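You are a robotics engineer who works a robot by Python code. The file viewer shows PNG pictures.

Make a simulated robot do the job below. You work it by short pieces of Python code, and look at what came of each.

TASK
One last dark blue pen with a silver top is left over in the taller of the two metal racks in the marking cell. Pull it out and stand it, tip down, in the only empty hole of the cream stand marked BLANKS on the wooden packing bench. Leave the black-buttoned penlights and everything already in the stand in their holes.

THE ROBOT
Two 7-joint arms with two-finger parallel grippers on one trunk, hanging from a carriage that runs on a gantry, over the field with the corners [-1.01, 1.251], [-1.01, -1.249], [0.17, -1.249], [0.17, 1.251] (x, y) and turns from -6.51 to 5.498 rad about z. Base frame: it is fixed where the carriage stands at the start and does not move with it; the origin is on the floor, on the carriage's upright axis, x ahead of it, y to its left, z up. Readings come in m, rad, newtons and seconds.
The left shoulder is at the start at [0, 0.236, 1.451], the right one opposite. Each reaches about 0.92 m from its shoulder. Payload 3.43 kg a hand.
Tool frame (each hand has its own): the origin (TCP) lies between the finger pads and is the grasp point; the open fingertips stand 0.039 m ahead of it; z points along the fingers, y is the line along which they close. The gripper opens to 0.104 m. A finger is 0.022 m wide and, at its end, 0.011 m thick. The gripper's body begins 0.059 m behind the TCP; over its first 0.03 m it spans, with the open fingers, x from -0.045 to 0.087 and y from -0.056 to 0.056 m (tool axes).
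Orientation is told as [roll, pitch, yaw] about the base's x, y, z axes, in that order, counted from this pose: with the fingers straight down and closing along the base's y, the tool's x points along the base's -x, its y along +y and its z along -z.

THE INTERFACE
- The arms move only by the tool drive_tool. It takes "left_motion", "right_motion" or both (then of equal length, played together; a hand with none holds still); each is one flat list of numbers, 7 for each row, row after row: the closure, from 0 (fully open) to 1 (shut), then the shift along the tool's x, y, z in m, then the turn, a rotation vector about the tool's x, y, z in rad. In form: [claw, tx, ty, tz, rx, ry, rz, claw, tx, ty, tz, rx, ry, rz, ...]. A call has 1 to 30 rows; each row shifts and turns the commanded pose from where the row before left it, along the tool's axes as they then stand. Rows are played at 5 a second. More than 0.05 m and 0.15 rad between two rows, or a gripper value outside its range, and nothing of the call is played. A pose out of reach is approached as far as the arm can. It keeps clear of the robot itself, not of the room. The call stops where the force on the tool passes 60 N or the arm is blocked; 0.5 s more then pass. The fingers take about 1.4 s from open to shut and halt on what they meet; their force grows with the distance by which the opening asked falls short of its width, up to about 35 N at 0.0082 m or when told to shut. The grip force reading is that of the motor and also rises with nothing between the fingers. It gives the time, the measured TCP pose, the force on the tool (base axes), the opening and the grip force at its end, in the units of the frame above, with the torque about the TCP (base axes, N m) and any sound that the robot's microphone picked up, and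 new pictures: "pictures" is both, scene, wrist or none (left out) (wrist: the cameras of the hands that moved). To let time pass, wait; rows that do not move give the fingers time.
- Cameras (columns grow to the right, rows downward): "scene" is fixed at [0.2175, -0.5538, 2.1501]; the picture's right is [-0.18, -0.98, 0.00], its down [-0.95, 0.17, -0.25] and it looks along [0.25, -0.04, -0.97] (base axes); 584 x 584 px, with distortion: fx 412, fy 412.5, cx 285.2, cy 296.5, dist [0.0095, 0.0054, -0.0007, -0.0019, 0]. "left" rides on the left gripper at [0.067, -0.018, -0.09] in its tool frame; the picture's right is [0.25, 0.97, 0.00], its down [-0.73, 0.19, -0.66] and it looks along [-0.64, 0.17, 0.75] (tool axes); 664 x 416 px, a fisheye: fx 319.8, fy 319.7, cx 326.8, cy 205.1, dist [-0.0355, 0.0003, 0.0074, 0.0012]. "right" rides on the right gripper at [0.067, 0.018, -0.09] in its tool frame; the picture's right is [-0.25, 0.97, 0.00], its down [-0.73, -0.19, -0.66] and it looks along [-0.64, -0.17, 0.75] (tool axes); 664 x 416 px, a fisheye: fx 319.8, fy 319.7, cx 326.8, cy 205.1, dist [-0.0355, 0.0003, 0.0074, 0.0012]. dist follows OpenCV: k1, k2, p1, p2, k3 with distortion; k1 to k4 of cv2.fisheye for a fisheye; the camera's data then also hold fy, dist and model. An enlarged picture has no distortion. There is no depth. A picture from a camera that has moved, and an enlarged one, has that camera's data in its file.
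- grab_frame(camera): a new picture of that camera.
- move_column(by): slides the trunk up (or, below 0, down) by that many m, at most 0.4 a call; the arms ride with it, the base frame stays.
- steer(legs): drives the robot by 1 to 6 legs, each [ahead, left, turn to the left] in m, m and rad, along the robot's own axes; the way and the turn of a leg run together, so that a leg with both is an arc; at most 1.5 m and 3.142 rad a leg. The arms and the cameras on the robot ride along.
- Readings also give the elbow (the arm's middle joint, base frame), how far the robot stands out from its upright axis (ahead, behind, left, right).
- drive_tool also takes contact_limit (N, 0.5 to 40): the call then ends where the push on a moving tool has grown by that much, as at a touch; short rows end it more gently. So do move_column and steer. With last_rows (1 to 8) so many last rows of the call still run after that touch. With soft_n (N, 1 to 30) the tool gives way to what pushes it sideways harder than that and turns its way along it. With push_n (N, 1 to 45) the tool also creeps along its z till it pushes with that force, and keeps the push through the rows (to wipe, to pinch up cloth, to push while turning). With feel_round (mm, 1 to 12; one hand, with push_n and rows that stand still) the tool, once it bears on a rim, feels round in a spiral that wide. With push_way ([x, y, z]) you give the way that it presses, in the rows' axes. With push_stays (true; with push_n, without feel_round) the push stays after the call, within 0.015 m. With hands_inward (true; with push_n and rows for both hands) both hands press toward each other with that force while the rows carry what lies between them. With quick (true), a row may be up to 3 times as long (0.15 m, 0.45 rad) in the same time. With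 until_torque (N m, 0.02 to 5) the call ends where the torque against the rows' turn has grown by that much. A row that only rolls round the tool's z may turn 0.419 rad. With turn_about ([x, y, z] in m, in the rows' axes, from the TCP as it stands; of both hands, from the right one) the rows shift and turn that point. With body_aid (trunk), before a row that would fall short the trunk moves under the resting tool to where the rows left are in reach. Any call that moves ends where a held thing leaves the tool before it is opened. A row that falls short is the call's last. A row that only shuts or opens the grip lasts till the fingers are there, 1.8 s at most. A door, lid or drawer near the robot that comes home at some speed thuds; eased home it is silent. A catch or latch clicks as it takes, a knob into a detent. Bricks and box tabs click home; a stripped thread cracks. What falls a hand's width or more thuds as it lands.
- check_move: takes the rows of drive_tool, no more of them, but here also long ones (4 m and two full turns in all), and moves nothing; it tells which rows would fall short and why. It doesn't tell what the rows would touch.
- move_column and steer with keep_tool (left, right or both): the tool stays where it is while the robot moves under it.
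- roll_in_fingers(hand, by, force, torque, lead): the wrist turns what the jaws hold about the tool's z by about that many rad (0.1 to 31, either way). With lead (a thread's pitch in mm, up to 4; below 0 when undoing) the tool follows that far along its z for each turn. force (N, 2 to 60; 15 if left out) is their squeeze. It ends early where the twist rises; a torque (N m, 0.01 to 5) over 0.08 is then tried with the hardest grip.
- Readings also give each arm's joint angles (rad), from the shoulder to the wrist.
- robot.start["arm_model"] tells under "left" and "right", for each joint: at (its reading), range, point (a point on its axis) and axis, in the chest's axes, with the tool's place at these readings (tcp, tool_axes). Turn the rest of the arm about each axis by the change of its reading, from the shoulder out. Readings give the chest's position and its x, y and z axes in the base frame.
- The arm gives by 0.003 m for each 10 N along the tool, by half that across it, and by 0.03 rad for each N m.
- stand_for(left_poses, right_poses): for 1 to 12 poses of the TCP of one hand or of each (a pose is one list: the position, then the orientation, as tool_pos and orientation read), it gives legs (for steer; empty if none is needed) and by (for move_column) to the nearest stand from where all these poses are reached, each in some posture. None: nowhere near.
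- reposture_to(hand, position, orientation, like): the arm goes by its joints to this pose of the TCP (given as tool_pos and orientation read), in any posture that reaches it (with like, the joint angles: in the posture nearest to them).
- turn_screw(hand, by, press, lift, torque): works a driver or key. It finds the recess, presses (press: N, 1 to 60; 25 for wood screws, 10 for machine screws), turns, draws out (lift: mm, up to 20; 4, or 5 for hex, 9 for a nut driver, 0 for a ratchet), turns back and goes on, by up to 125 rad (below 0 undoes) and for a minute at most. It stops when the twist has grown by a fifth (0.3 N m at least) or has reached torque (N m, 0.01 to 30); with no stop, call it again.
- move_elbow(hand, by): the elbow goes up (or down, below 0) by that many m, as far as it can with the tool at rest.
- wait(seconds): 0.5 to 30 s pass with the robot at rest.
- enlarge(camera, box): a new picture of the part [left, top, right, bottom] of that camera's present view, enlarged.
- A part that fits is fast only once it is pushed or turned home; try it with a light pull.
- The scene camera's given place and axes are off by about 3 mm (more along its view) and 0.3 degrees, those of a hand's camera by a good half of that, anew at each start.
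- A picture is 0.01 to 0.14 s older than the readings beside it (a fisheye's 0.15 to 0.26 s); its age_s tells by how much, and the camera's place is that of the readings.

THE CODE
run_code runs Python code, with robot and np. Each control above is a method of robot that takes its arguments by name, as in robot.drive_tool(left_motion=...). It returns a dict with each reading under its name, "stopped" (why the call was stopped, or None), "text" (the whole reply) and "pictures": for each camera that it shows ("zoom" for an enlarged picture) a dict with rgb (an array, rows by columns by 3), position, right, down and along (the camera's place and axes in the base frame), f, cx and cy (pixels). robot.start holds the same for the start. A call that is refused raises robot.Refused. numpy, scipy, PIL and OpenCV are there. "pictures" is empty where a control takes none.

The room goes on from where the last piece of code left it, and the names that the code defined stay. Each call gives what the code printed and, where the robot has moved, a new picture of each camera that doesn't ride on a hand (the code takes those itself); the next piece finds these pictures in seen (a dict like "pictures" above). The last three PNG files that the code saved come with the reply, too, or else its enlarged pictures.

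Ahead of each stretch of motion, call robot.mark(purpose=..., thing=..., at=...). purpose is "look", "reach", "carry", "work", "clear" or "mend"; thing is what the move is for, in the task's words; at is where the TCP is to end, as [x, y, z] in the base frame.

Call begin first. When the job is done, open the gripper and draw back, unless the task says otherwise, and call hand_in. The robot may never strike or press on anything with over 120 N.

Request:
begin()

```text
The code runs in /workdir/runs/start0.
clock: 0.0
left_tool_pos: [0.4739, 0.0526, 1.1039]
left_orientation: [-0.001, 0.0, 0.0]
left_force: [0.5, -0.2, 0.1]
left_moment: [-0.03, -0.01, -0.02]
left_opening: 0.1039
left_gripper_force: 0.0
left_joint angles: [-0.368, 0.255, 0.297, 1.51, 1.847, 2.861, 2.215]
left_elbow: [0.1475, 0.177, 1.1737]
right_tool_pos: [0.3366, -0.3856, 1.1814]
right_orientation: [-0.001, -0.001, 0.0]
right_force: [0.3, 0.0, -0.2]
right_moment: [-0.03, -0.01, 0.01]
right_opening: 0.1038
right_gripper_force: 0.0
right_joint angles: [0.417, -0.848, 1.604, 1.306, 1.847, 2.861, 1.431]
right_elbow: [0.0146, -0.244, 1.2523]
trunk travel left (down, up): [-0.464, 0.176]
robot x, y, heading: [0.0004, 0.0009, 0.002]
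stands out: [0.537, 0.199, 0.328, 0.45]
chest position: [0.0, 0.0, 1.4504]
chest axes: [[1.0, 0.0, 0.0], [0.0, 1.0, 0.0], [0.0, 0.0, 1.0]]
at 0 s; pictures: scene
```

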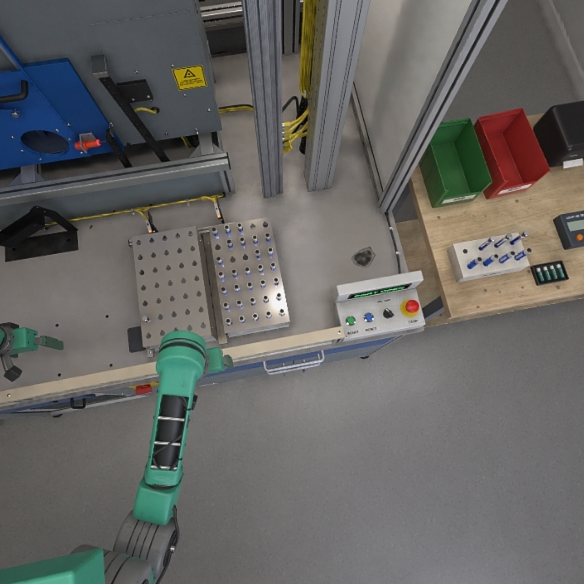

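```python
from PIL import Image
import cv2, json
print(robot.start.keys())
print(robot.start['arm_model'])
def sv(p,n): Image.fromarray(p['rgb']).save(n)
a=robot.enlarge(camera='scene',box=[120,200,300,380]); zr=a['pictures']['zoom']; sv(zr,'a.png')
print({k:v for k,v in zr.items() if k!='rgb'}, zr['rgb'].shape)
b=robot.enlarge(camera='scene',box=[440,205,550,315]); zs=b['pictures']['zoom']; sv(zs,'b.png')
c=robot.grab_frame(camera='right'); sv(c['pictures']['right'],'c.png')
print({k:v for k,v in c['pictures']['right'].items() if k!='rgb'})
```

```text
dict_keys(['stopped', 'text', 'clock', 'left_tool_pos', 'left_orientation', 'left_force', 'left_moment', 'left_opening', 'left_gripper_force', 'left_joint angles', 'left_elbow', 'right_tool_pos', 'right_orientation', 'right_force', 'right_moment', 'right_opening', 'right_gripper_force', 'right_joint angles', 'right_elbow', 'trunk travel left (down, up)', 'robot x, y, heading', 'stands out', 'chest position', 'chest axes', 'pictures', 'arm_model'])
{'left': {'at': [-0.36844, 0.25482, 0.29583, 1.50954, 1.84691, 2.8599, 2.21535], 'range': [[-1.8675, 1.8675], [-1.15192, 2.16421], [-0.45379, 1.65806], [0.03491, 2.56563], [-2.86234, 2.86234], [-2.86234, 2.86234], [-3.00197, 3.00197]], 'point': [[0.0, 0.2359, 0.1028], [0.0, 0.2359, 0.0], [0.038, 0.2212, -0.1565], [0.1468, 0.1792, -0.2746], [0.2625, 0.1346, -0.2511], [0.4733, 0.0532, -0.1307], [0.4733, 0.0532, -0.2007]], 'axis': [[0.0, 0.0, 1.0], [-0.3602, -0.9329, 0.0], [-0.3602, -0.9329, 0.0], [-0.3602, -0.9329, 0.0], [-0.8234, 0.3179, -0.4701], [-0.6922, 0.5203, 0.5002], [0.0, 0.0, 1.0]], 'slides': [False, False, False, False, False, False, False], 'tcp': [0.4733, 0.0532, -0.3452], 'tool_axes': [[-1.0, 0.0, 0.0], [0.0, 1.0, 0.0], [0.0, 0.0, -1.0]]}, 'right': {'at': [0.41661,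 -0.84858, 1.60326, 1.30586, 1.84708, 2.8599, 1.43065], 'range': [[-1.8675, 1.8675], [-1.15192, 2.16421], [-0.45379, 1.65806], [0.03491, 2.56563], [-2.86234, 2.86234], [-2.86234, 2.86234], [-3.00197, 3.00197]], 'point': [[0.0, -0.2359, 0.1028], [0.0, -0.2359, 0.0], [-0.111, -0.1868, -0.1069], [0.0153, -0.2427, -0.199], [0.1287, -0.2929, -0.1754], [0.3354, -0.3843, -0.0549], [0.3354, -0.3843, -0.1249]], 'axis': [[0.0, 0.0, -1.0], [-0.4047, -0.9145, 0.0], [-0.4047, -0.9145, 0.0], [-0.4047, -0.9145, 0.0], [0.807, -0.3571, 0.4704], [0.8576, -0.1211, -0.4999], [0.0003, 0.0, -1.0]], 'slides': [False, False, False, False, False, False, False], 'tcp': [0.3355, -0.3843, -0.2694], 'tool_axes': [[-1.0, 0.0001, -0.0003], [0.0001, 1.0, 0.0], [0.0003, 0.0, -1.0]]}}
{'position': array([ 0.2175, -0.5538,  2.1501]), 'right': array([-0.1796, -0.9837,  0.    ]), 'down': array([-0.9524,  0.1739, -0.2502]), 'along': array([ 0.2461, -0.0449, -0.9682]), 'f': 1338.8, 'cx': 535.2, 'cy': 312.8, 'age_s': 0.087} (584, 584, 3)
{'position': array([ 0.2683, -0.3668,  1.2699]), 'right': array([ 2.521e-01,  9.677e-01, -7.000e-04]), 'down': array([ 0.7296, -0.1897,  0.657 ]), 'along': array([ 0.6357, -0.1662, -0.7539]), 'f': 319.8, 'cx': 326.8, 'cy': 205.1, 'fy': 319.7, 'dist': array([-0.0355,  0.0003,  0.0074,  0.0012]), 'model': 'fisheye', 'age_s': 0.226}
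at 0 s; pictures: a.png, b.png, c.png
```

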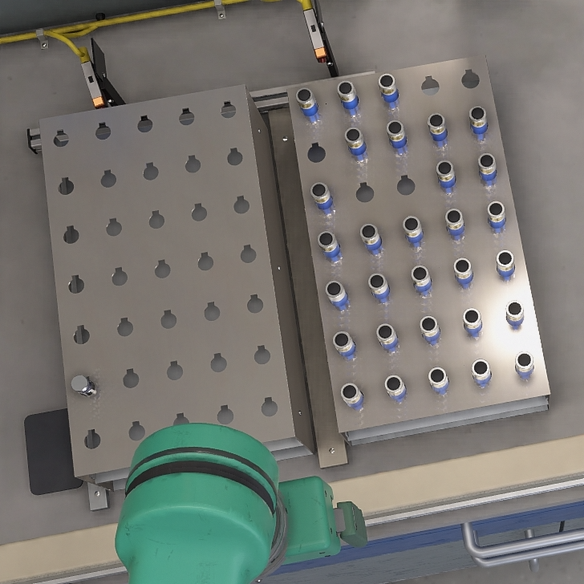

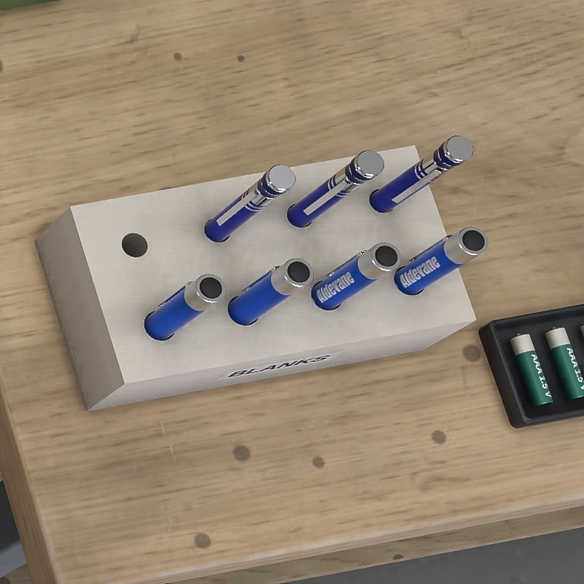

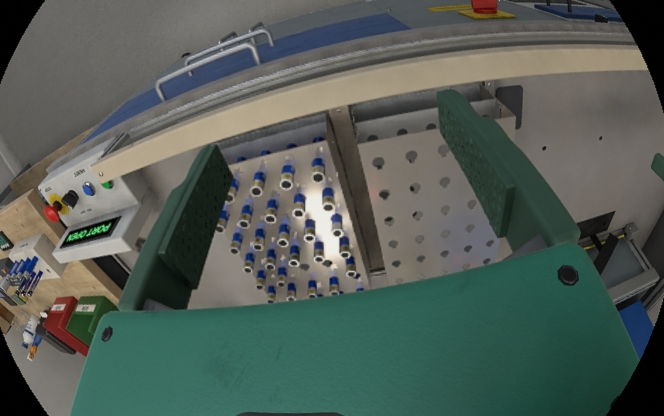

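```python
c=robot.grab_frame(camera='left'); L0=c['pictures']['left']; sv(L0,'c.png')
print({k:v for k,v in L0.items() if k!='rgb'})
a=robot.enlarge(camera='scene',box=[120,295,180,355]); zp=a['pictures']['zoom']; sv(zp,'a.png')
print({k:v for k,v in zp.items() if k!='rgb'})
S0=robot.grab_frame(camera='scene')['pictures']['scene']
Image.fromarray(S0['rgb']).resize((1168,1168),Image.LANCZOS).save('b.png')
R0=robot.grab_frame(camera='right')['pictures']['right']
```

```text
{'position': array([0.406 , 0.0342, 1.1944]), 'right': array([-2.516e-01,  9.678e-01, -4.000e-04]), 'down': array([0.7287, 0.1896, 0.658 ]), 'along': array([ 0.6369,  0.1653, -0.753 ]), 'f': 319.8, 'cx': 326.8, 'cy': 205.1, 'fy': 319.7, 'dist': array([-0.0355,  0.0003,  0.0074,  0.0012]), 'model': 'fisheye', 'age_s': 0.201}
{'position': array([ 0.2175, -0.5538,  2.1501]), 'right': array([-0.1796, -0.9837,  0.    ]), 'down': array([-0.9524,  0.1739, -0.2502]), 'along': array([ 0.2461, -0.0449, -0.9682]), 'f': 4020.0, 'cx': 1606.9, 'cy': 14.4, 'age_s': 0.087}
at 0 s; pictures: c.png, a.png, b.png
```

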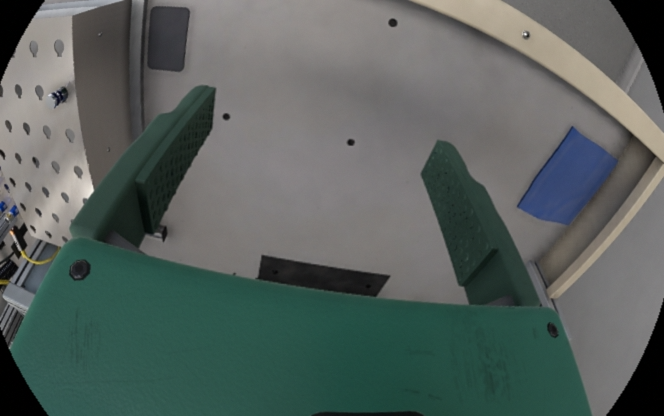

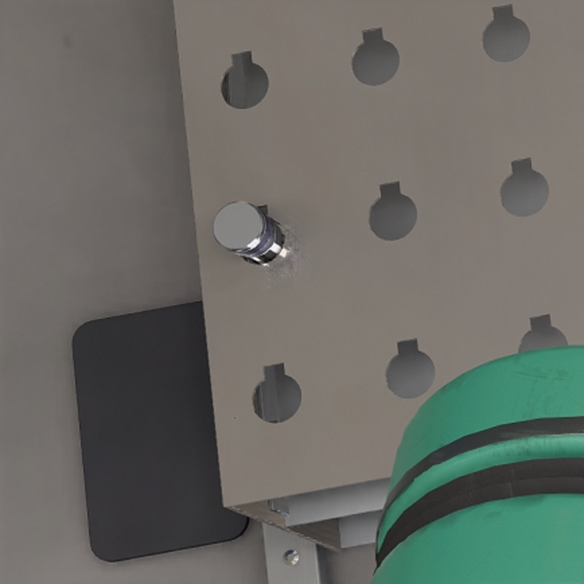

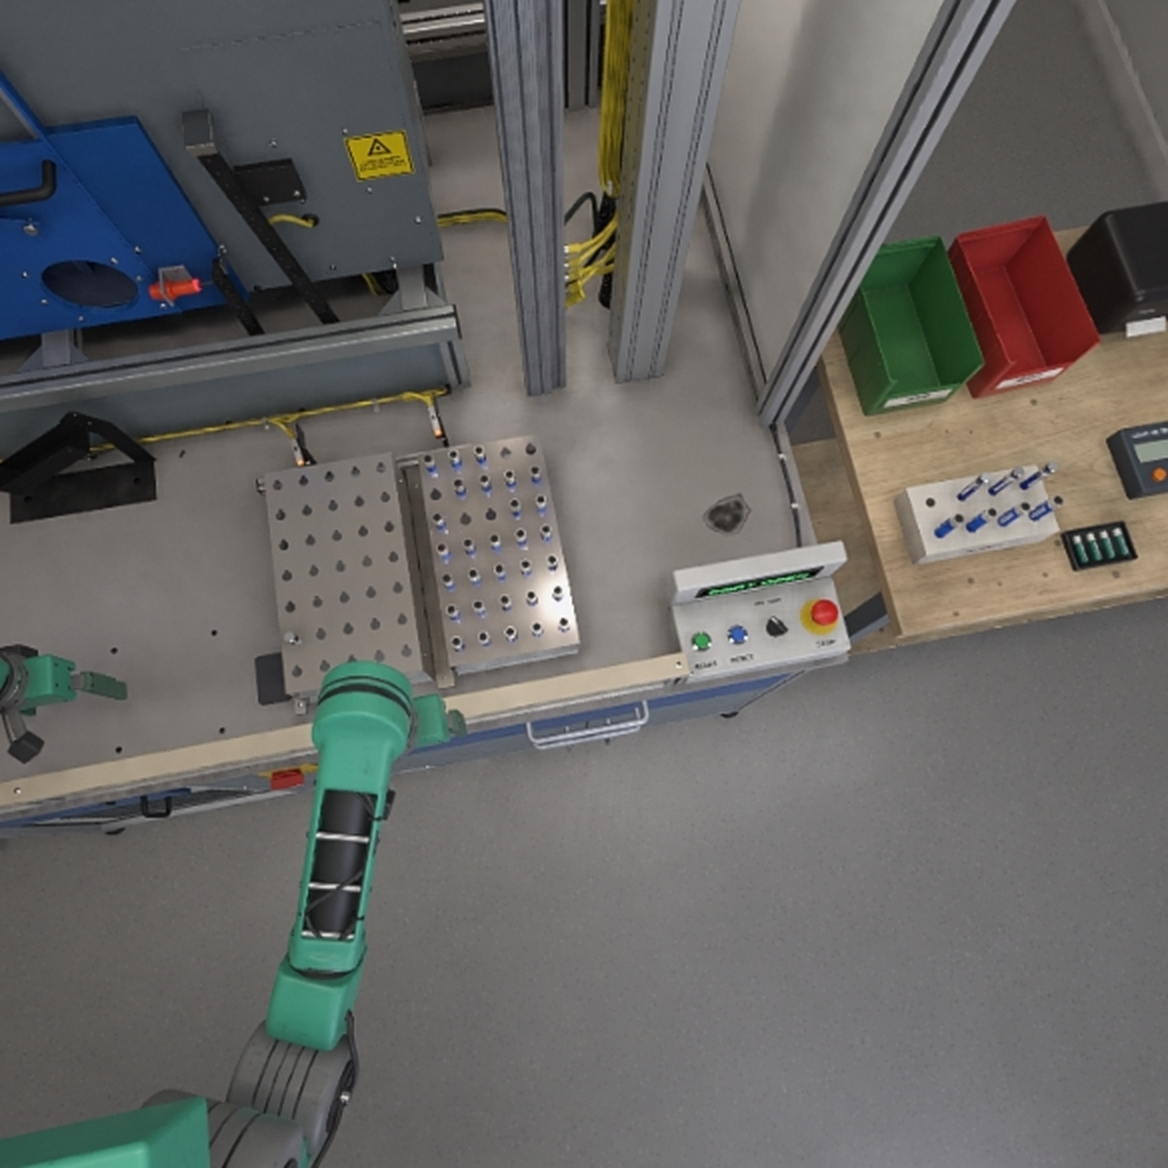

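```python
def enl(cam,box,n=None):
    p=robot.enlarge(camera=cam,box=box)['pictures']['zoom']
    if n: sv(p,n)
    return p
def info(p): print({k:v for k,v in p.items() if k!='rgb'},p['rgb'].shape)
zl=enl('left',[20,60,100,140],'a.png'); info(zl)
zrs=enl('right',[0,225,90,315],'b.png'); info(zrs)
zrr=enl('right',[340,90,540,290],'c.png'); info(zrr)
```

```text
{'position': array([0.406 , 0.0342, 1.1944]), 'right': array([-2.516e-01,  9.678e-01, -4.000e-04]), 'down': array([0.7287, 0.1896, 0.658 ]), 'along': array([ 0.6369,  0.1653, -0.753 ]), 'f': 793.1, 'cx': 1376.4, 'cy': 759.7, 'age_s': 0.201} (664, 664, 3)
{'position': array([ 0.2683, -0.3668,  1.2699]), 'right': array([ 2.521e-01,  9.677e-01, -7.000e-04]), 'down': array([ 0.7296, -0.1897,  0.657 ]), 'along': array([ 0.6357, -0.1662, -0.7539]), 'f': 694.2, 'cx': 1317.6, 'cy': 82.8, 'age_s': 0.226} (664, 664, 3)
{'position': array([ 0.2683, -0.3668,  1.2699]), 'right': array([ 2.521e-01,  9.677e-01, -7.000e-04]), 'down': array([ 0.7296, -0.1897,  0.657 ]), 'along': array([ 0.6357, -0.1662, -0.7539]), 'f': 813.5, 'cx': -34.0, 'cy': 385.4, 'age_s': 0.226} (664, 664, 3)
at 0 s; pictures: a.png, b.png, c.png
```

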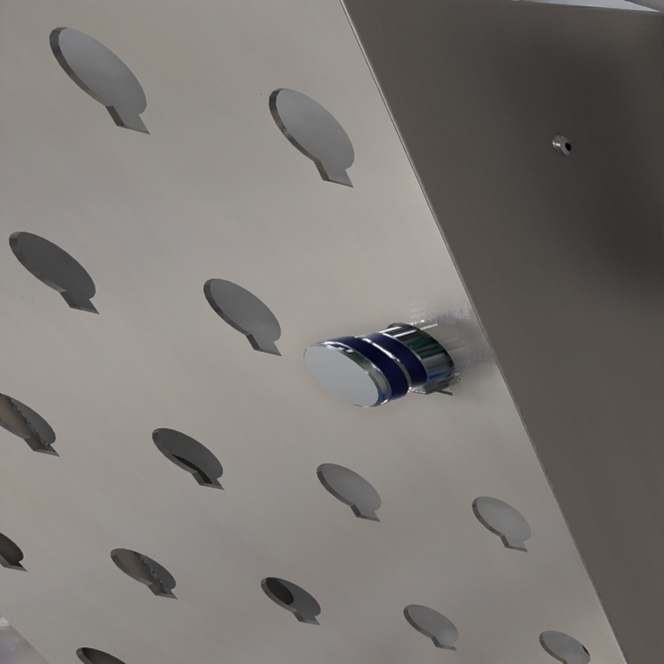

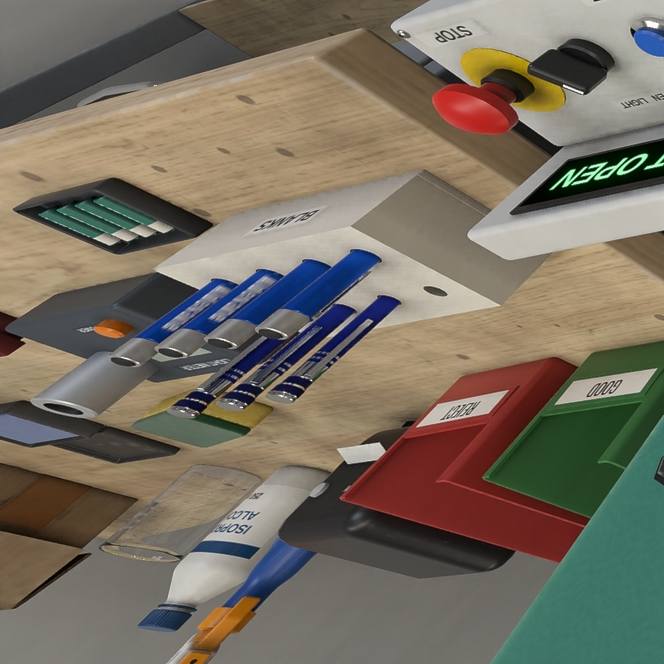

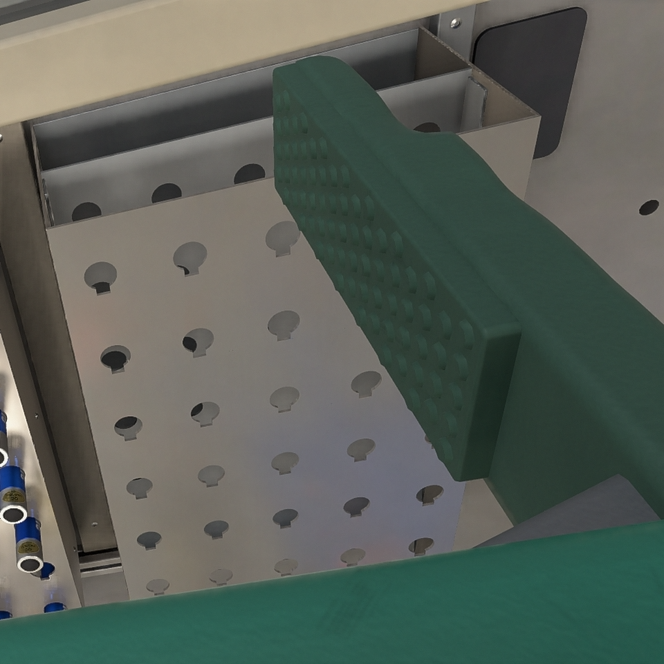

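```python
np.set_printoptions(precision=4,suppress=True)
def ray(p,u,v):
    if 'dist' in p:
        K=np.array([[p['f'],0,p['cx']],[0,p['fy'],p['cy']],[0,0,1]])
        pt=np.array([[[u,v]]],float)
        if p.get('model')=='fisheye': x,y=cv2.fisheye.undistortPoints(pt,K,np.array(p['dist']))[0,0]
        else: x,y=cv2.undistortPoints(pt,K,np.array(p['dist']))[0,0]
    else:
        x=(u-p['cx'])/p['f']; y=(v-p['cy'])/p['f']
    d=np.array(p['along'])+x*np.array(p['right'])+y*np.array(p['down'])
    return np.array(p['position']),d/np.linalg.norm(d)
def tri(*obs):
    A=np.zeros((3,3));b=np.zeros(3);rs=[ray(*o) for o in obs]
    for o,d in rs:
        M=np.eye(3)-np.outer(d,d);A+=M;b+=M@o
    X=np.linalg.solve(A,b)
    return X,[round(float(np.linalg.norm(np.cross(X-o,d))),4) for o,d in rs]
def onz(p,u,v,z):
    o,d=ray(p,u,v);return o+d*(z-o[2])/d[2]
def proj(p,X):
    d=np.array(X)-p['position'];c=np.array([d@p['right'],d@p['down'],d@p['along']])
    if 'dist' in p:
        K=np.array([[p['f'],0,p['cx']],[0,p['fy'],p['cy']],[0,0,1]])
        if p.get('model')=='fisheye': return cv2.fisheye.projectPoints(c.reshape(1,1,3),np.zeros(3),np.zeros(3),K,np.array(p['dist']))[0].ravel()
        return cv2.projectPoints(c.reshape(1,1,3),np.zeros(3),np.zeros(3),K,np.array(p['dist']))[0].ravel()
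    return np.array([p['cx']+p['f']*c[0]/c[2],p['cy']+p['f']*c[1]/c[2]])
print('pen top',tri((zp,238,225),(zl,342,375)))
print('hole near',tri((zp,277,398),(zl,311,128)))
print('hole far',tri((zp,245,86),(zl,501,517)))
print('hole 2,2',tri((zp,393,216),(zl,242,309)))
print('hole 1,2',tri((zp,410,374),(zl,98,71)))
print('corner',tri((zp,224,507),(zrr,541,117)))
print('stand hole',tri((zs,134,244),(zrs,435,291)))
print('stand corner far-left',tri((zs,72,206),(zrs,501,305)))
print('stand corner near-left',tri((zs,125,383),(zrs,351,226)))
print('stand corner near-left bottom',tri((zs,87,410),(zrs,424,170)))
print('stand corner near-right',tri((zs,477,320),(zrs,154,269)))
print('pen1 top',tri((zs,281,178),(zrs,281,397)))
print('pen2 top',tri((zs,370,164),(zrs,232,405)))
print('pen3 top',tri((zs,460,149),(zrs,183,411)))
print('light1 top',tri((zs,210,288),(zrs,271,333)))
```

```text
pen top (array([ 0.5243, -0.1982,  0.9848]), [0.0012, 0.0012])
hole near (array([ 0.4758, -0.1982,  0.9634]), [0.0015, 0.0015])
hole far (array([ 0.5721, -0.198 ,  0.9639]), [0.0009, 0.0009])
hole 2,2 (array([ 0.5243, -0.2378,  0.9633]), [0.0011, 0.0011])
hole 1,2 (array([ 0.4759, -0.2378,  0.9632]), [0.0015, 0.0015])
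corner (array([ 0.4454, -0.1835,  0.9675]), [0.0029, 0.0029])
stand hole (array([ 0.5643, -1.1782,  0.9595]), [0.002, 0.002])
stand corner far-left (array([ 0.5941, -1.1498,  0.9586]), [0.0025, 0.0025])
stand corner near-left (array([ 0.4851, -1.1496,  0.9586]), [0.0025, 0.0025])
stand corner near-left bottom (array([ 0.4852, -1.1499,  0.9042]), [0.0027, 0.0027])
stand corner near-right (array([ 0.4857, -1.3585,  0.9589]), [0.003, 0.003])
pen1 top (array([ 0.5641, -1.2258,  1.0393]), [0.0025, 0.0025])
pen2 top (array([ 0.5636, -1.2757,  1.0395]), [0.0029, 0.0029])
pen3 top (array([ 0.563 , -1.3274,  1.0387]), [0.0025, 0.0025])
light1 top (array([ 0.5144, -1.1786,  1.0225]), [0.0023, 0.0023])
at 0 s; pictures: none, as the robot has not moved
```

```python
zc=enl('scene',[320,190,470,340],'a.png'); info(zc)
zrc=enl('right',[30,130,170,270],'b.png'); info(zrc)
zrw=enl('left',[0,0,240,240],'c.png')
info(zs)
print(robot.stand_for(right_poses=[[0.5243,-0.198,1.005,0,0,0],[0.5243,-0.198,1.18,0,0,0]]))
print(robot.stand_for(right_poses=[[0.564,-1.178,1.06,0,0,0],[0.564,-1.178,1.22,0,0,0]]))
```

```text
{'position': array([ 0.2175, -0.5538,  2.1501]), 'right': array([-0.1796, -0.9837,  0.    ]), 'down': array([-0.9524,  0.1739, -0.2502]), 'along': array([ 0.2461, -0.0449, -0.9682]), 'f': 1604.0, 'cx': -135.8, 'cy': 414.2, 'age_s': 0.087} (584, 584, 3)
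{'position': array([ 0.2683, -0.3668,  1.2699]), 'right': array([ 0.2521,  0.9677, -0.0007]), 'down': array([ 0.7296, -0.1897,  0.657 ]), 'along': array([ 0.6357, -0.1662, -0.7539]), 'f': 725.0, 'cx': 1054.8, 'cy': 350.9, 'age_s': 0.226} (664, 664, 3)
{'position': array([ 0.2175, -0.5538,  2.1501]), 'right': array([-0.1796, -0.9837,  0.    ]), 'down': array([-0.9524,  0.1739, -0.2502]), 'along': array([ 0.2461, -0.0449, -0.9682]), 'f': 2191.9, 'cx': -823.5, 'cy': 485.2, 'age_s': 0.087} (584, 584, 3)
{'stopped': None, 'text': 'legs: []\nby: -0.1', 'legs': [], 'by': -0.1, 'pictures': {}}
{'stopped': None, 'text': 'legs: [[0.1668, -0.6, 0.0]]\nby: 0.0', 'legs': [[0.1668, -0.6, 0.0]], 'by': 0.0, 'pictures': {}}
at 0 s; pictures: scene, a.png, b.png, c.png
```

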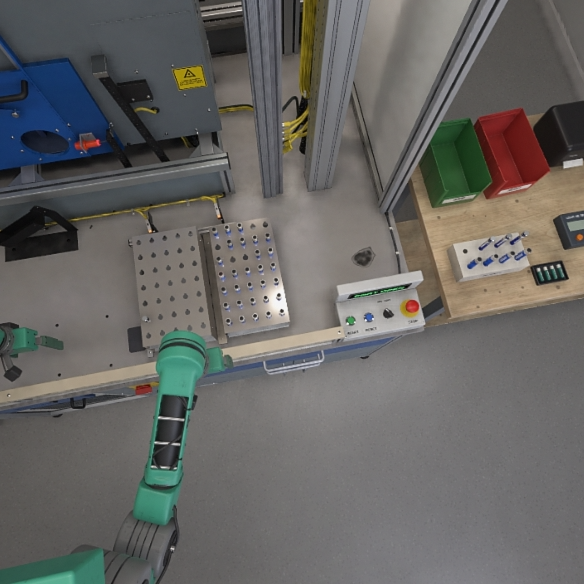

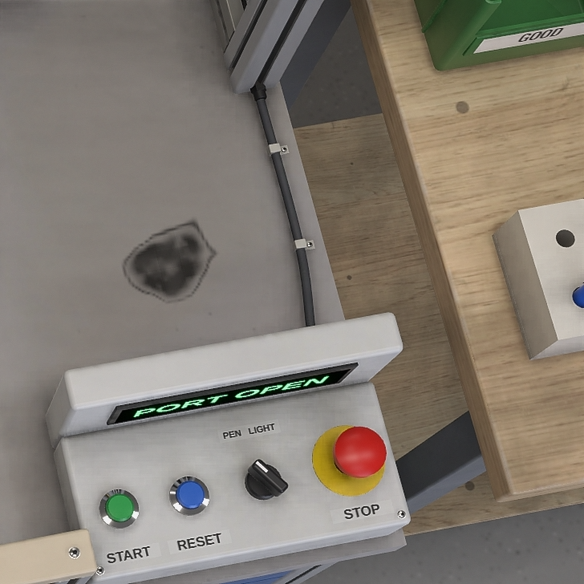

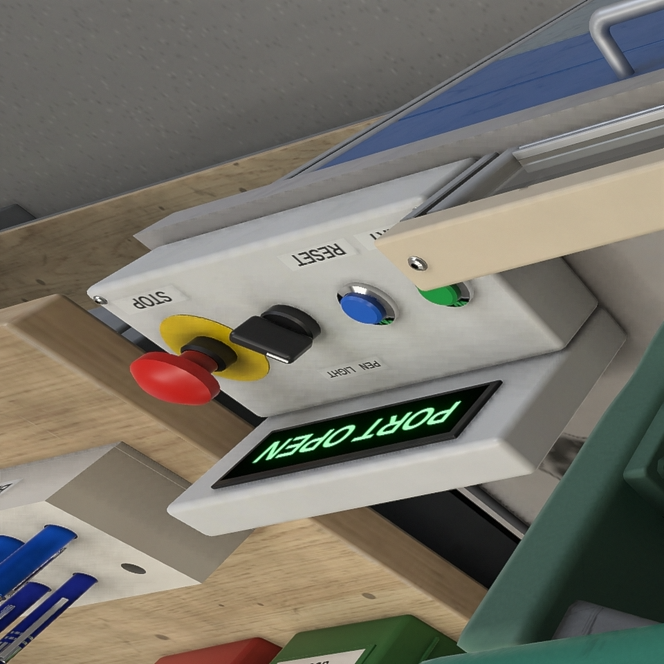

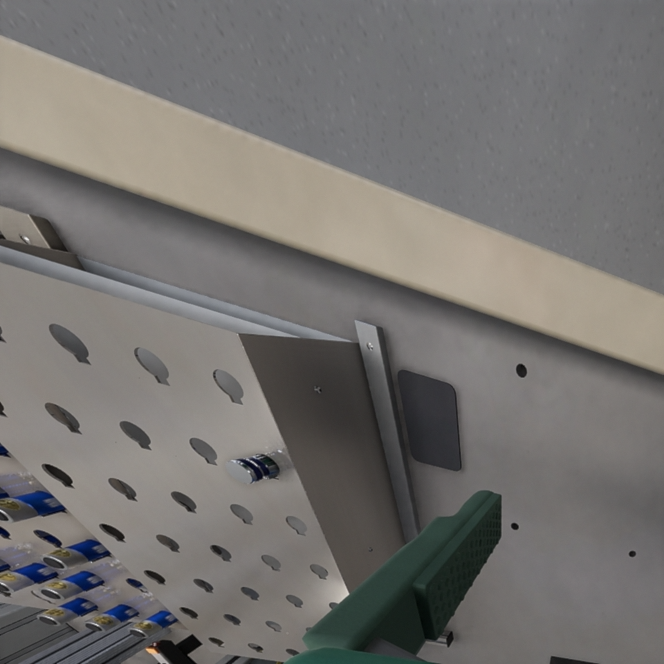

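```python
print('panel top right-front',tri((zc,402,346),(zrc,167,511)))
print('panel top right-back',tri((zc,392,313),(zrc,208,535)))
print('panel top left-back',tri((zc,67,371),(zrc,535,470)))
print('estop',tri((zc,360,452),(zrc,172,380)))
print('rail screw',tri((zc,74,552),(zrc,417,263)))
print('cell screw',tri((zp,291,557),(zrw,370,346)))
print('mat corner',tri((zp,95,558),(zrw,453,387)))
print('post base',onz(zc,236,93,0.845),onz(zc,275,85,0.845))
print('bin',onz(zc,440,70,0.904))
print('pen d', np.linalg.norm(onz(zp,214,225,0.985)-onz(zp,262,225,0.985)))
print('hole d', np.linalg.norm(onz(zs,121.5,244,0.959)-onz(zs,147,244,0.959)))
print('stand pen d', np.linalg.norm(onz(zs,267,178,1.039)-onz(zs,295,178,1.039)))
from scipy.spatial.transform import Rotation as Rot
R0m=np.diag([-1.,1,-1])
def Rof(o): return Rot.from_euler('xyz',o).as_matrix()@R0m
st=robot.start
def rows_to(p0,R_0,way,step=0.045,rstep=0.14):
    # way: list of (pos,R,claw,n)
    rows=[];p=np.array(p0,float);R=R_0.copy()
    for (p1,R1,cl) in way:
        rows+= [cl]+list(R.T@(np.array(p1)-p))+list(Rot.from_matrix(R.T@R1).as_rotvec())
        p=np.array(p1,float);R=R1
    return [float(x) for x in rows]
p0=np.array(st['right_tool_pos']);Rr=Rof(st['right_orientation'])
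for yaw in [0,0.4,0.785,-0.4,-0.785]:
    R1=Rof([0,0,yaw])
    print(yaw,robot.check_move(right_motion=rows_to(p0,Rr,[([0.5243,-0.198,1.08],R1,0.6),([0.5243,-0.198,1.005],R1,0.6),([0.5243,-0.198,1.2],R1,0.6)]))['text'])
zh=enl('scene',[450,225,510,285],'a.png')
```

```text
panel top right-front (array([ 0.4946, -1.018 ,  0.9857]), [0.0018, 0.0018])
panel top right-back (array([ 0.5211, -1.0171,  0.9864]), [0.0017, 0.0017])
panel top left-back (array([ 0.5219, -0.7641,  0.9826]), [0.0022, 0.0022])
estop (array([ 0.4288, -0.9821,  0.9393]), [0.0023, 0.0023])
rail screw (array([ 0.3899, -0.7452,  0.9532]), [0.0022, 0.0022])
cell screw (array([ 0.4462, -0.1674,  0.8618]), [0.0019, 0.0019])
mat corner (array([ 0.4583, -0.1037,  0.8563]), [0.0021, 0.0021])
post base [ 0.7793 -0.9913  0.845 ] [ 0.7806 -1.0271  0.845 ]
bin [ 0.7435 -1.147   0.904 ]
pen d 0.014176084753059152
hole d 0.014730398851490481
stand pen d 0.01521001057642212
0 every row is in reach
0.4 every row is in reach
0.785 every row is in reach
-0.4 every row is in reach
-0.785 right hand would fall short: row 2 (row 2: joint 7 at its end (1 is at the shoulder); short by 0.044 m and 0.0 rad; another posture of the arm reaches the last pose; with body_aid the robot looks for a place from which the rows are in reach)
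at 0 s; pictures: scene, a.png
```

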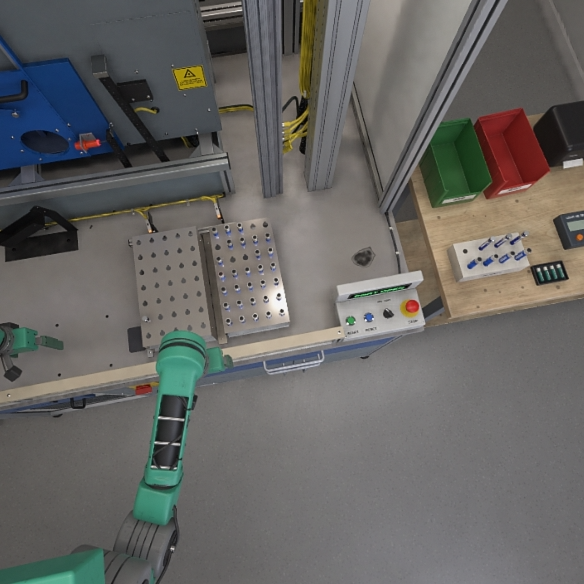

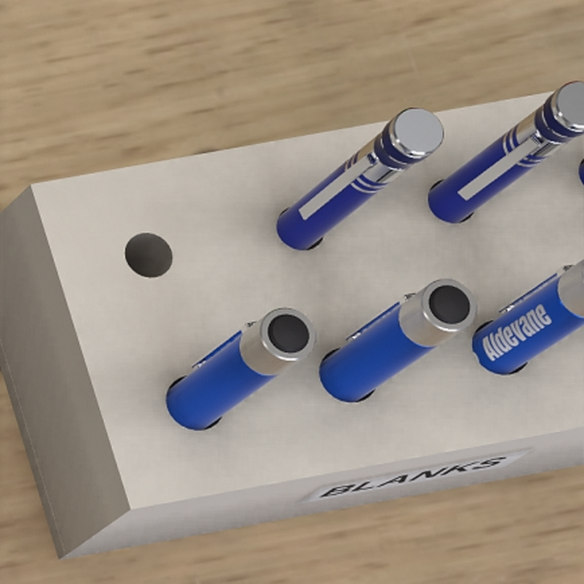

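```python
last=robot.start
def smooth_path(pts,n):
    # Bezier through control points, eased by arc length
    pts=np.array(pts,float);ts=np.linspace(0,1,400)
    from scipy.special import comb
    k=len(pts)-1
    C=sum(comb(k,i)*((1-ts)**(k-i)*ts**i)[:,None]*pts[i] for i in range(k+1))
    s=np.r_[0,np.cumsum(np.linalg.norm(np.diff(C,axis=0),axis=1))]
    u=np.arange(1,n+1)/n;u=u*u*(3-2*u)
    return np.stack([np.interp(u*s[-1],s,C[:,j]) for j in range(3)],1),u
def plan(ctrl,n,c0,c1,R1=None):
    p0=np.array(last['right_tool_pos']);Ra=Rof(last['right_orientation'])
    if R1 is None:R1=Ra
    P,u=smooth_path([p0]+list(ctrl),n)
    rv=Rot.from_matrix(Ra.T@R1).as_rotvec()
    return rows_to(p0,Ra,[(P[i],Ra@Rot.from_rotvec(rv*u[i]).as_matrix(),c0+(c1-c0)*u[i]) for i in range(n)])
def show(r):
    for k in ['stopped','clock','right_tool_pos','right_orientation','right_force','right_moment','right_opening','right_gripper_force','left_tool_pos','chest position','robot x, y, heading','right_joint angles']:
        print(k,r.get(k))
tgt=[0.5243,-0.198,1.055]
rows=plan([[0.5243,-0.198,1.17],tgt],12,0,0.62,Rof([0,0,0]))
print(robot.check_move(right_motion=rows)['text'])
robot.mark(purpose='reach',thing='dark blue pen with a silver top',at=[0.5243,-0.198,1.006])
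last=robot.drive_tool(right_motion=rows);print(last['text'])
R1p=robot.grab_frame(camera='right')['pictures']['right'];sv(R1p,'a.png')
u,v=proj(R1p,[0.5243,-0.198,0.985]);print(u,v)
z1=enl('right',[int(u-90),int(v-70),int(u+90),int(v+110)],'b.png');info(z1)
zl1=enl('left',[0,40,130,170],'c.png');info(zl1)
```

```text
every row is in reach
clock: 2.9
left_tool_pos: [0.4739, 0.0526, 1.1039]
left_orientation: [-0.001, 0.0, 0.0]
left_force: [-0.3, 0.3, -0.5]
left_moment: [0.03, -0.03, -0.02]
left_opening: 0.1039
left_gripper_force: 0.0
left_joint angles: [-0.368, 0.253, 0.302, 1.506, 1.841, 2.866, 2.21]
left_elbow: [0.1466, 0.1788, 1.176]
right_tool_pos: [0.5247, -0.1961, 1.0552]
right_orientation: [0.0, 0.005, -0.001]
right_force: [0.1, 0.0, -0.1]
right_moment: [-0.01, 0.0, 0.01]
right_opening: 0.0404
right_gripper_force: 0.1
right_joint angles: [-0.075, 0.007, 0.888, 0.915, 2.313, 2.285, 2.386]
right_elbow: [0.1511, -0.2235, 1.2158]
right joints allow a turn about the tool's z of: [0.698, -5.585]
trunk travel left (down, up): [-0.464, 0.176]
robot x, y, heading: [0.0004, 0.0009, 0.002]
stands out: [0.587, 0.094, 0.328, 0.312]
chest position: [-0.0004, -0.0007, 1.4498]
chest axes: [[1.0, 0.0, 0.0], [0.0, 1.0, 0.0], [0.0, 0.0, 1.0]]
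323.5106762874338 111.16018283661428
{'position': array([ 0.4562, -0.1784,  1.144 ]), 'right': array([0.2527, 0.9675, 0.0001]), 'down': array([ 0.7313, -0.1911,  0.6548]), 'along': array([ 0.6335, -0.1654, -0.7558]), 'f': 1025.7, 'cx': 346.7, 'cy': 609.1, 'age_s': 0.251} (664, 664, 3)
{'position': array([0.406 , 0.0342, 1.1944]), 'right': array([-0.2517,  0.9678, -0.0004]), 'down': array([0.7287, 0.1897, 0.658 ]), 'along': array([ 0.6369,  0.1653, -0.753 ]), 'f': 329.4, 'cx': 706.4, 'cy': 706.4, 'age_s': 0.193} (664, 664, 3)
at 3 s; pictures: scene, a.png, b.png, c.png
```

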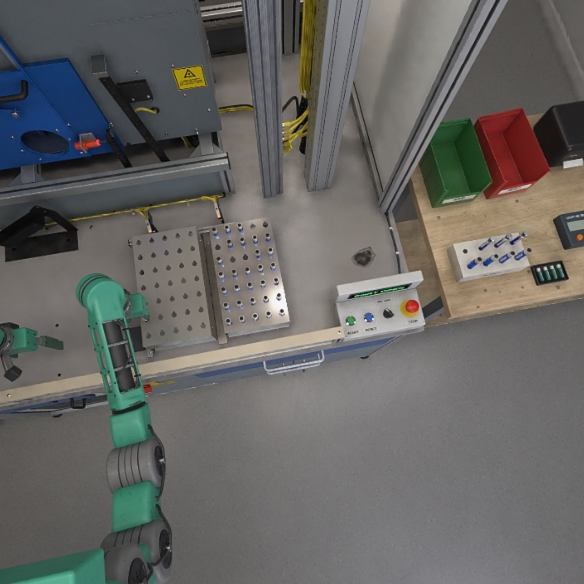

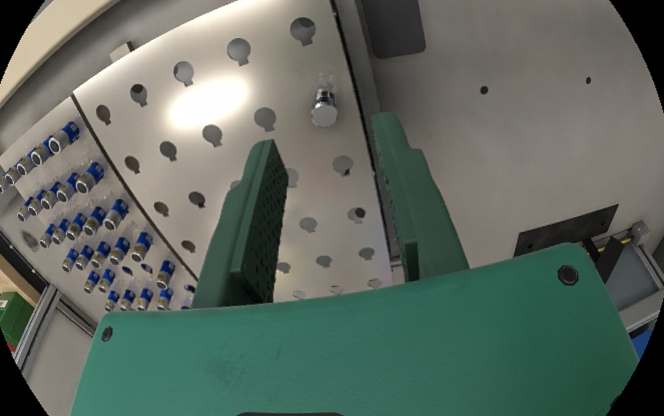

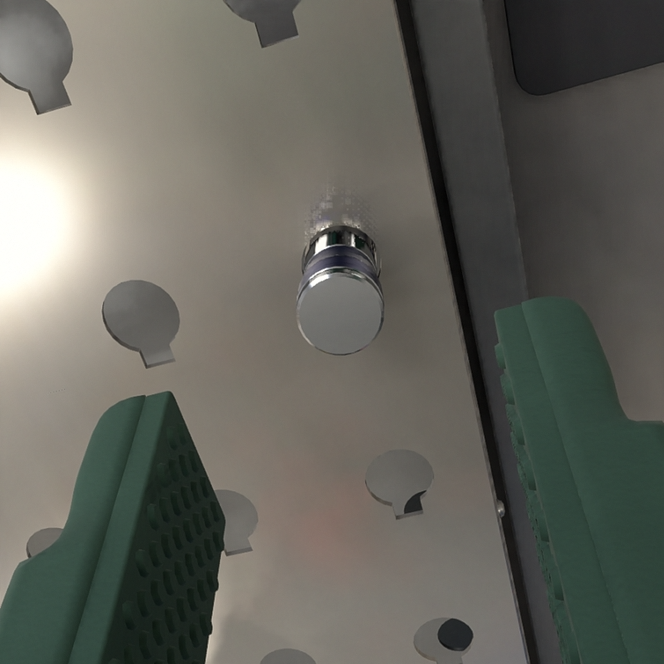

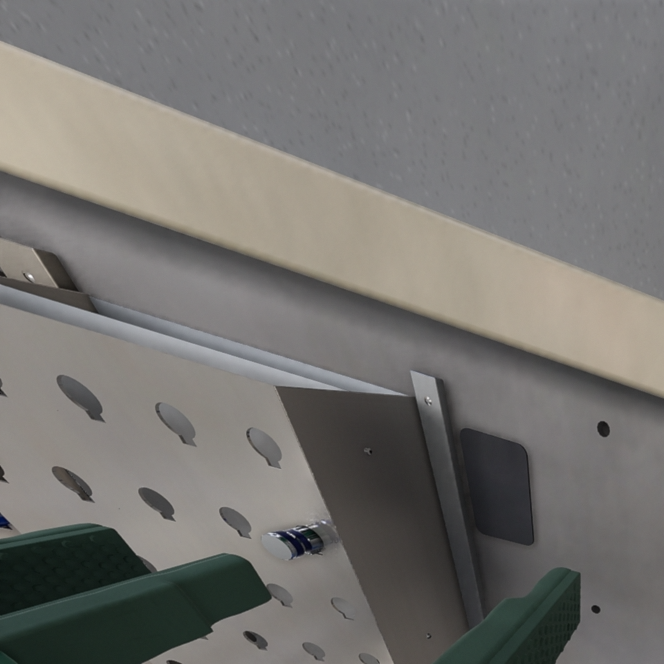

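```python
def T(r): return np.array(r['right_tool_pos']),Rof(r['right_orientation'])
p,R=T(last)
for q in [(0.011,-0.0202,0.039),(0.011,0.0202,0.039),(-0.011,-0.0202,0.039)]:
    print(q,proj(z1,p+R@np.array(q)),proj(zl1,p+R@np.array(q)))
print(proj(zl1,p+R@np.array((0.011,0.0312,0.039))),proj(zl1,p+R@np.array((-0.011,0.0312,0.039))))
X,e=tri((z1,340,314),(zl,342,375));print('top',X,e,R.T@(X-p))
print(tri((z1,340,314),(zl,342,375),(zp,238,225)))
print('h22',tri((z1,141,316),(zl,242,309)),tri((z1,141,316),(zp,393,216)))
print('h31',tri((z1,399,477),(zl,501,517)),tri((z1,399,477),(zp,245,86)))
for uv in [(170,391),(495,311),(224,520)]:
    X=onz(z1,*uv,p[2]-0.039);print(R.T@(X-p))
print(onz(z1,340,314,0.985), np.linalg.norm(onz(z1,296,314,0.985)-onz(z1,384,314,0.985)))
# rack height by the two right-camera views
z1w=enl('right',[90,0,390,300],'a.png')
```

```text
(0.011, -0.0202, 0.039) [183.0503 354.6102] [155.8698 529.8162]
(0.011, 0.0202, 0.039) [477.5975 282.2613] [254.5402 551.9604]
(-0.011, -0.0202, 0.039) [235.1324 485.226 ] [189.6801 573.9937]
[280.0559 557.6867] [302.7774 597.6779]
top [ 0.5262 -0.1981  0.9853] [0.0008, 0.0008] [-0.0019 -0.002   0.0699]
(array([ 0.5251, -0.1981,  0.9853]), [0.0018, 0.0004, 0.0021])
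h22 (array([ 0.5259, -0.2363,  0.965 ]), [0.0012, 0.0012]) (array([ 0.5256, -0.2373,  0.9627]), [0.0023, 0.0023])
h31 (array([ 0.5736, -0.198 ,  0.9642]), [0.0006, 0.0006]) (array([ 0.5712, -0.1984,  0.9671]), [0.0013, 0.0013])
[ 0.0062 -0.0239  0.039 ]
[0.0065 0.0217 0.039 ]
[-0.0166 -0.0239  0.0389]
[ 0.5272 -0.1981  0.985 ] 0.014447101926356674
at 3 s; pictures: a.png
```

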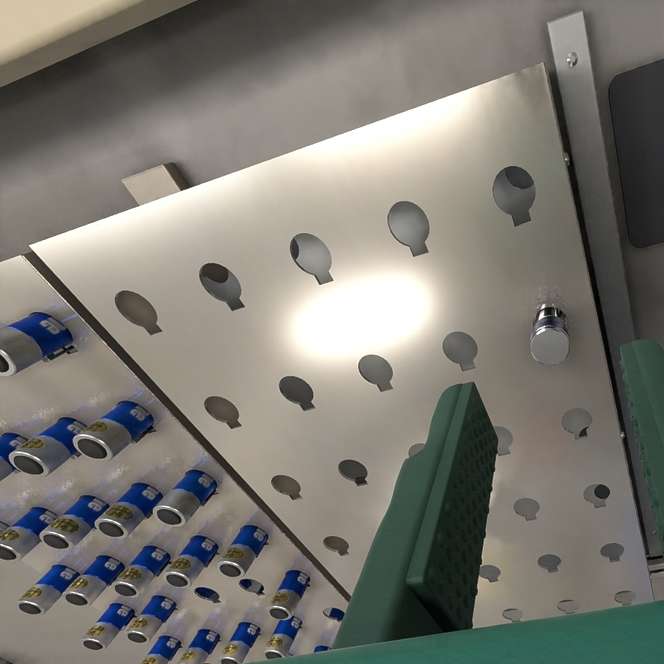

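```python
zl2=enl('left',[10,85,110,185],'a.png');info(zl2)
z1b=enl('right',[230,95,440,305],'b.png');info(z1b)
```

```text
{'position': array([0.406 , 0.0342, 1.1944]), 'right': array([-0.2517,  0.9678, -0.0004]), 'down': array([0.7287, 0.1897, 0.658 ]), 'along': array([ 0.6369,  0.1653, -0.753 ]), 'f': 690.0, 'cx': 1232.9, 'cy': 592.1, 'age_s': 0.193} (664, 664, 3)
{'position': array([ 0.4562, -0.1784,  1.144 ]), 'right': array([0.2527, 0.9675, 0.0001]), 'down': array([ 0.7313, -0.1911,  0.6548]), 'along': array([ 0.6335, -0.1654, -0.7558]), 'f': 922.0, 'cx': 303.6, 'cy': 349.6, 'age_s': 0.251} (664, 664, 3)
at 3 s; pictures: a.png, b.png
```

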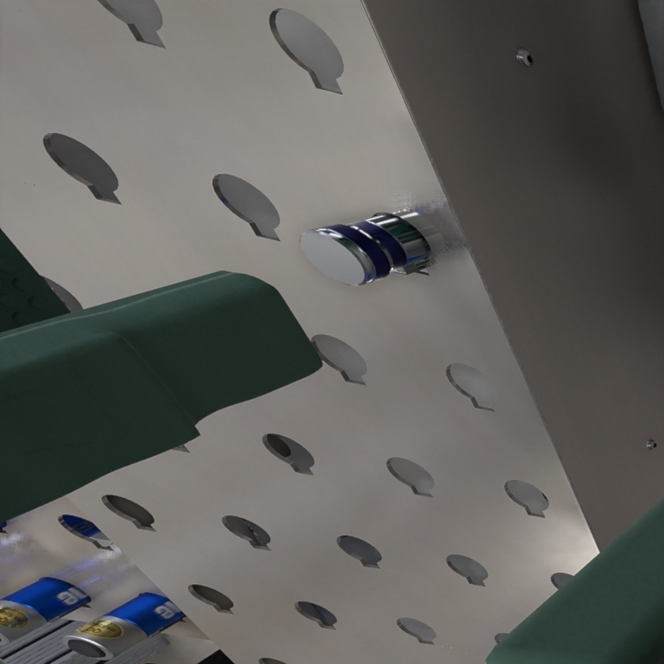

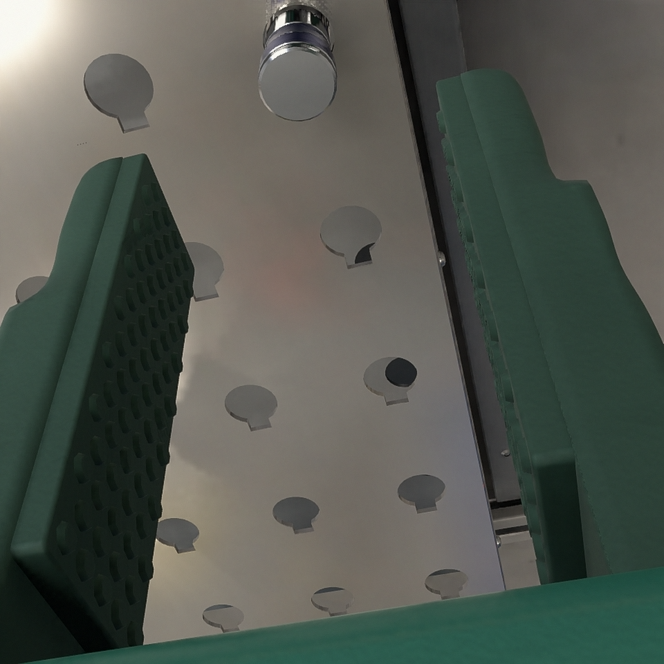

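```python
for o in [((z1b,437,81),(zl2,224,271)),((z1b,145,153),(zl1,108,525)),((z1b,194,268),(zl1,152,571))]:
    X,e=tri(*o);print(X,e,R.T@(X-p))
# pad of -y finger on plane y=-0.022 in tool frame
def ontool(pic,u,v,ax,val,r=None):
    p,R=T(r or last);o,d=ray(pic,u,v);o=R.T@(o-p);d=R.T@d
    return o+d*(val-o[ax])/d[ax]
for uv in [(145,153),(194,268),(45,555),(148,620)]:
    print(uv,ontool(z1b,*uv,1,-0.0215),ontool(z1b,*uv,1,-0.023))
# fingertip corner at two openings gives depth
a=ontool(zrr,274,70,2,0.039,robot.start);b=ontool(z1b,437,81,2,0.039);print(a,b,(0.1038-0.0404)/2)
```

```text
[ 0.5107 -0.1748  1.0293] [0.0008, 0.0008] [0.0139 0.0213 0.026 ]
[ 0.5092 -0.215   1.0313] [0.0015, 0.0015] [ 0.0154 -0.0189  0.024 ]
[ 0.5304 -0.2153  1.0295] [0.0014, 0.0014] [-0.0058 -0.0192  0.0256]
(145, 153) [ 0.0099 -0.0215  0.0318] [ 0.0076 -0.023   0.0364]
(194, 268) [-0.0119 -0.0215  0.0322] [-0.015  -0.023   0.0369]
(45, 555) [ 0.0094 -0.0215 -0.0389] [ 0.0071 -0.023  -0.037 ]
(148, 620) [-0.0134 -0.0215 -0.0314] [-0.0166 -0.023  -0.0292]
[0.0117 0.0534 0.039 ] [0.0066 0.0218 0.039 ] 0.031700000000000006
at 3 s; pictures: none, as the robot has not moved
```

```python
def crop(pic,box,s,n):
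    im=Image.fromarray(pic['rgb']).crop(box);im=im.resize((im.width*s,im.height*s),Image.BICUBIC);im.save(n)
crop(R0,(100,130,260,320),5,'a.png');crop(R0,(420,75,600,265),5,'b.png');crop(R1p,(160,130,320,320),5,'c.png')
```

```text
at 3 s; pictures: a.png, b.png, c.png
```

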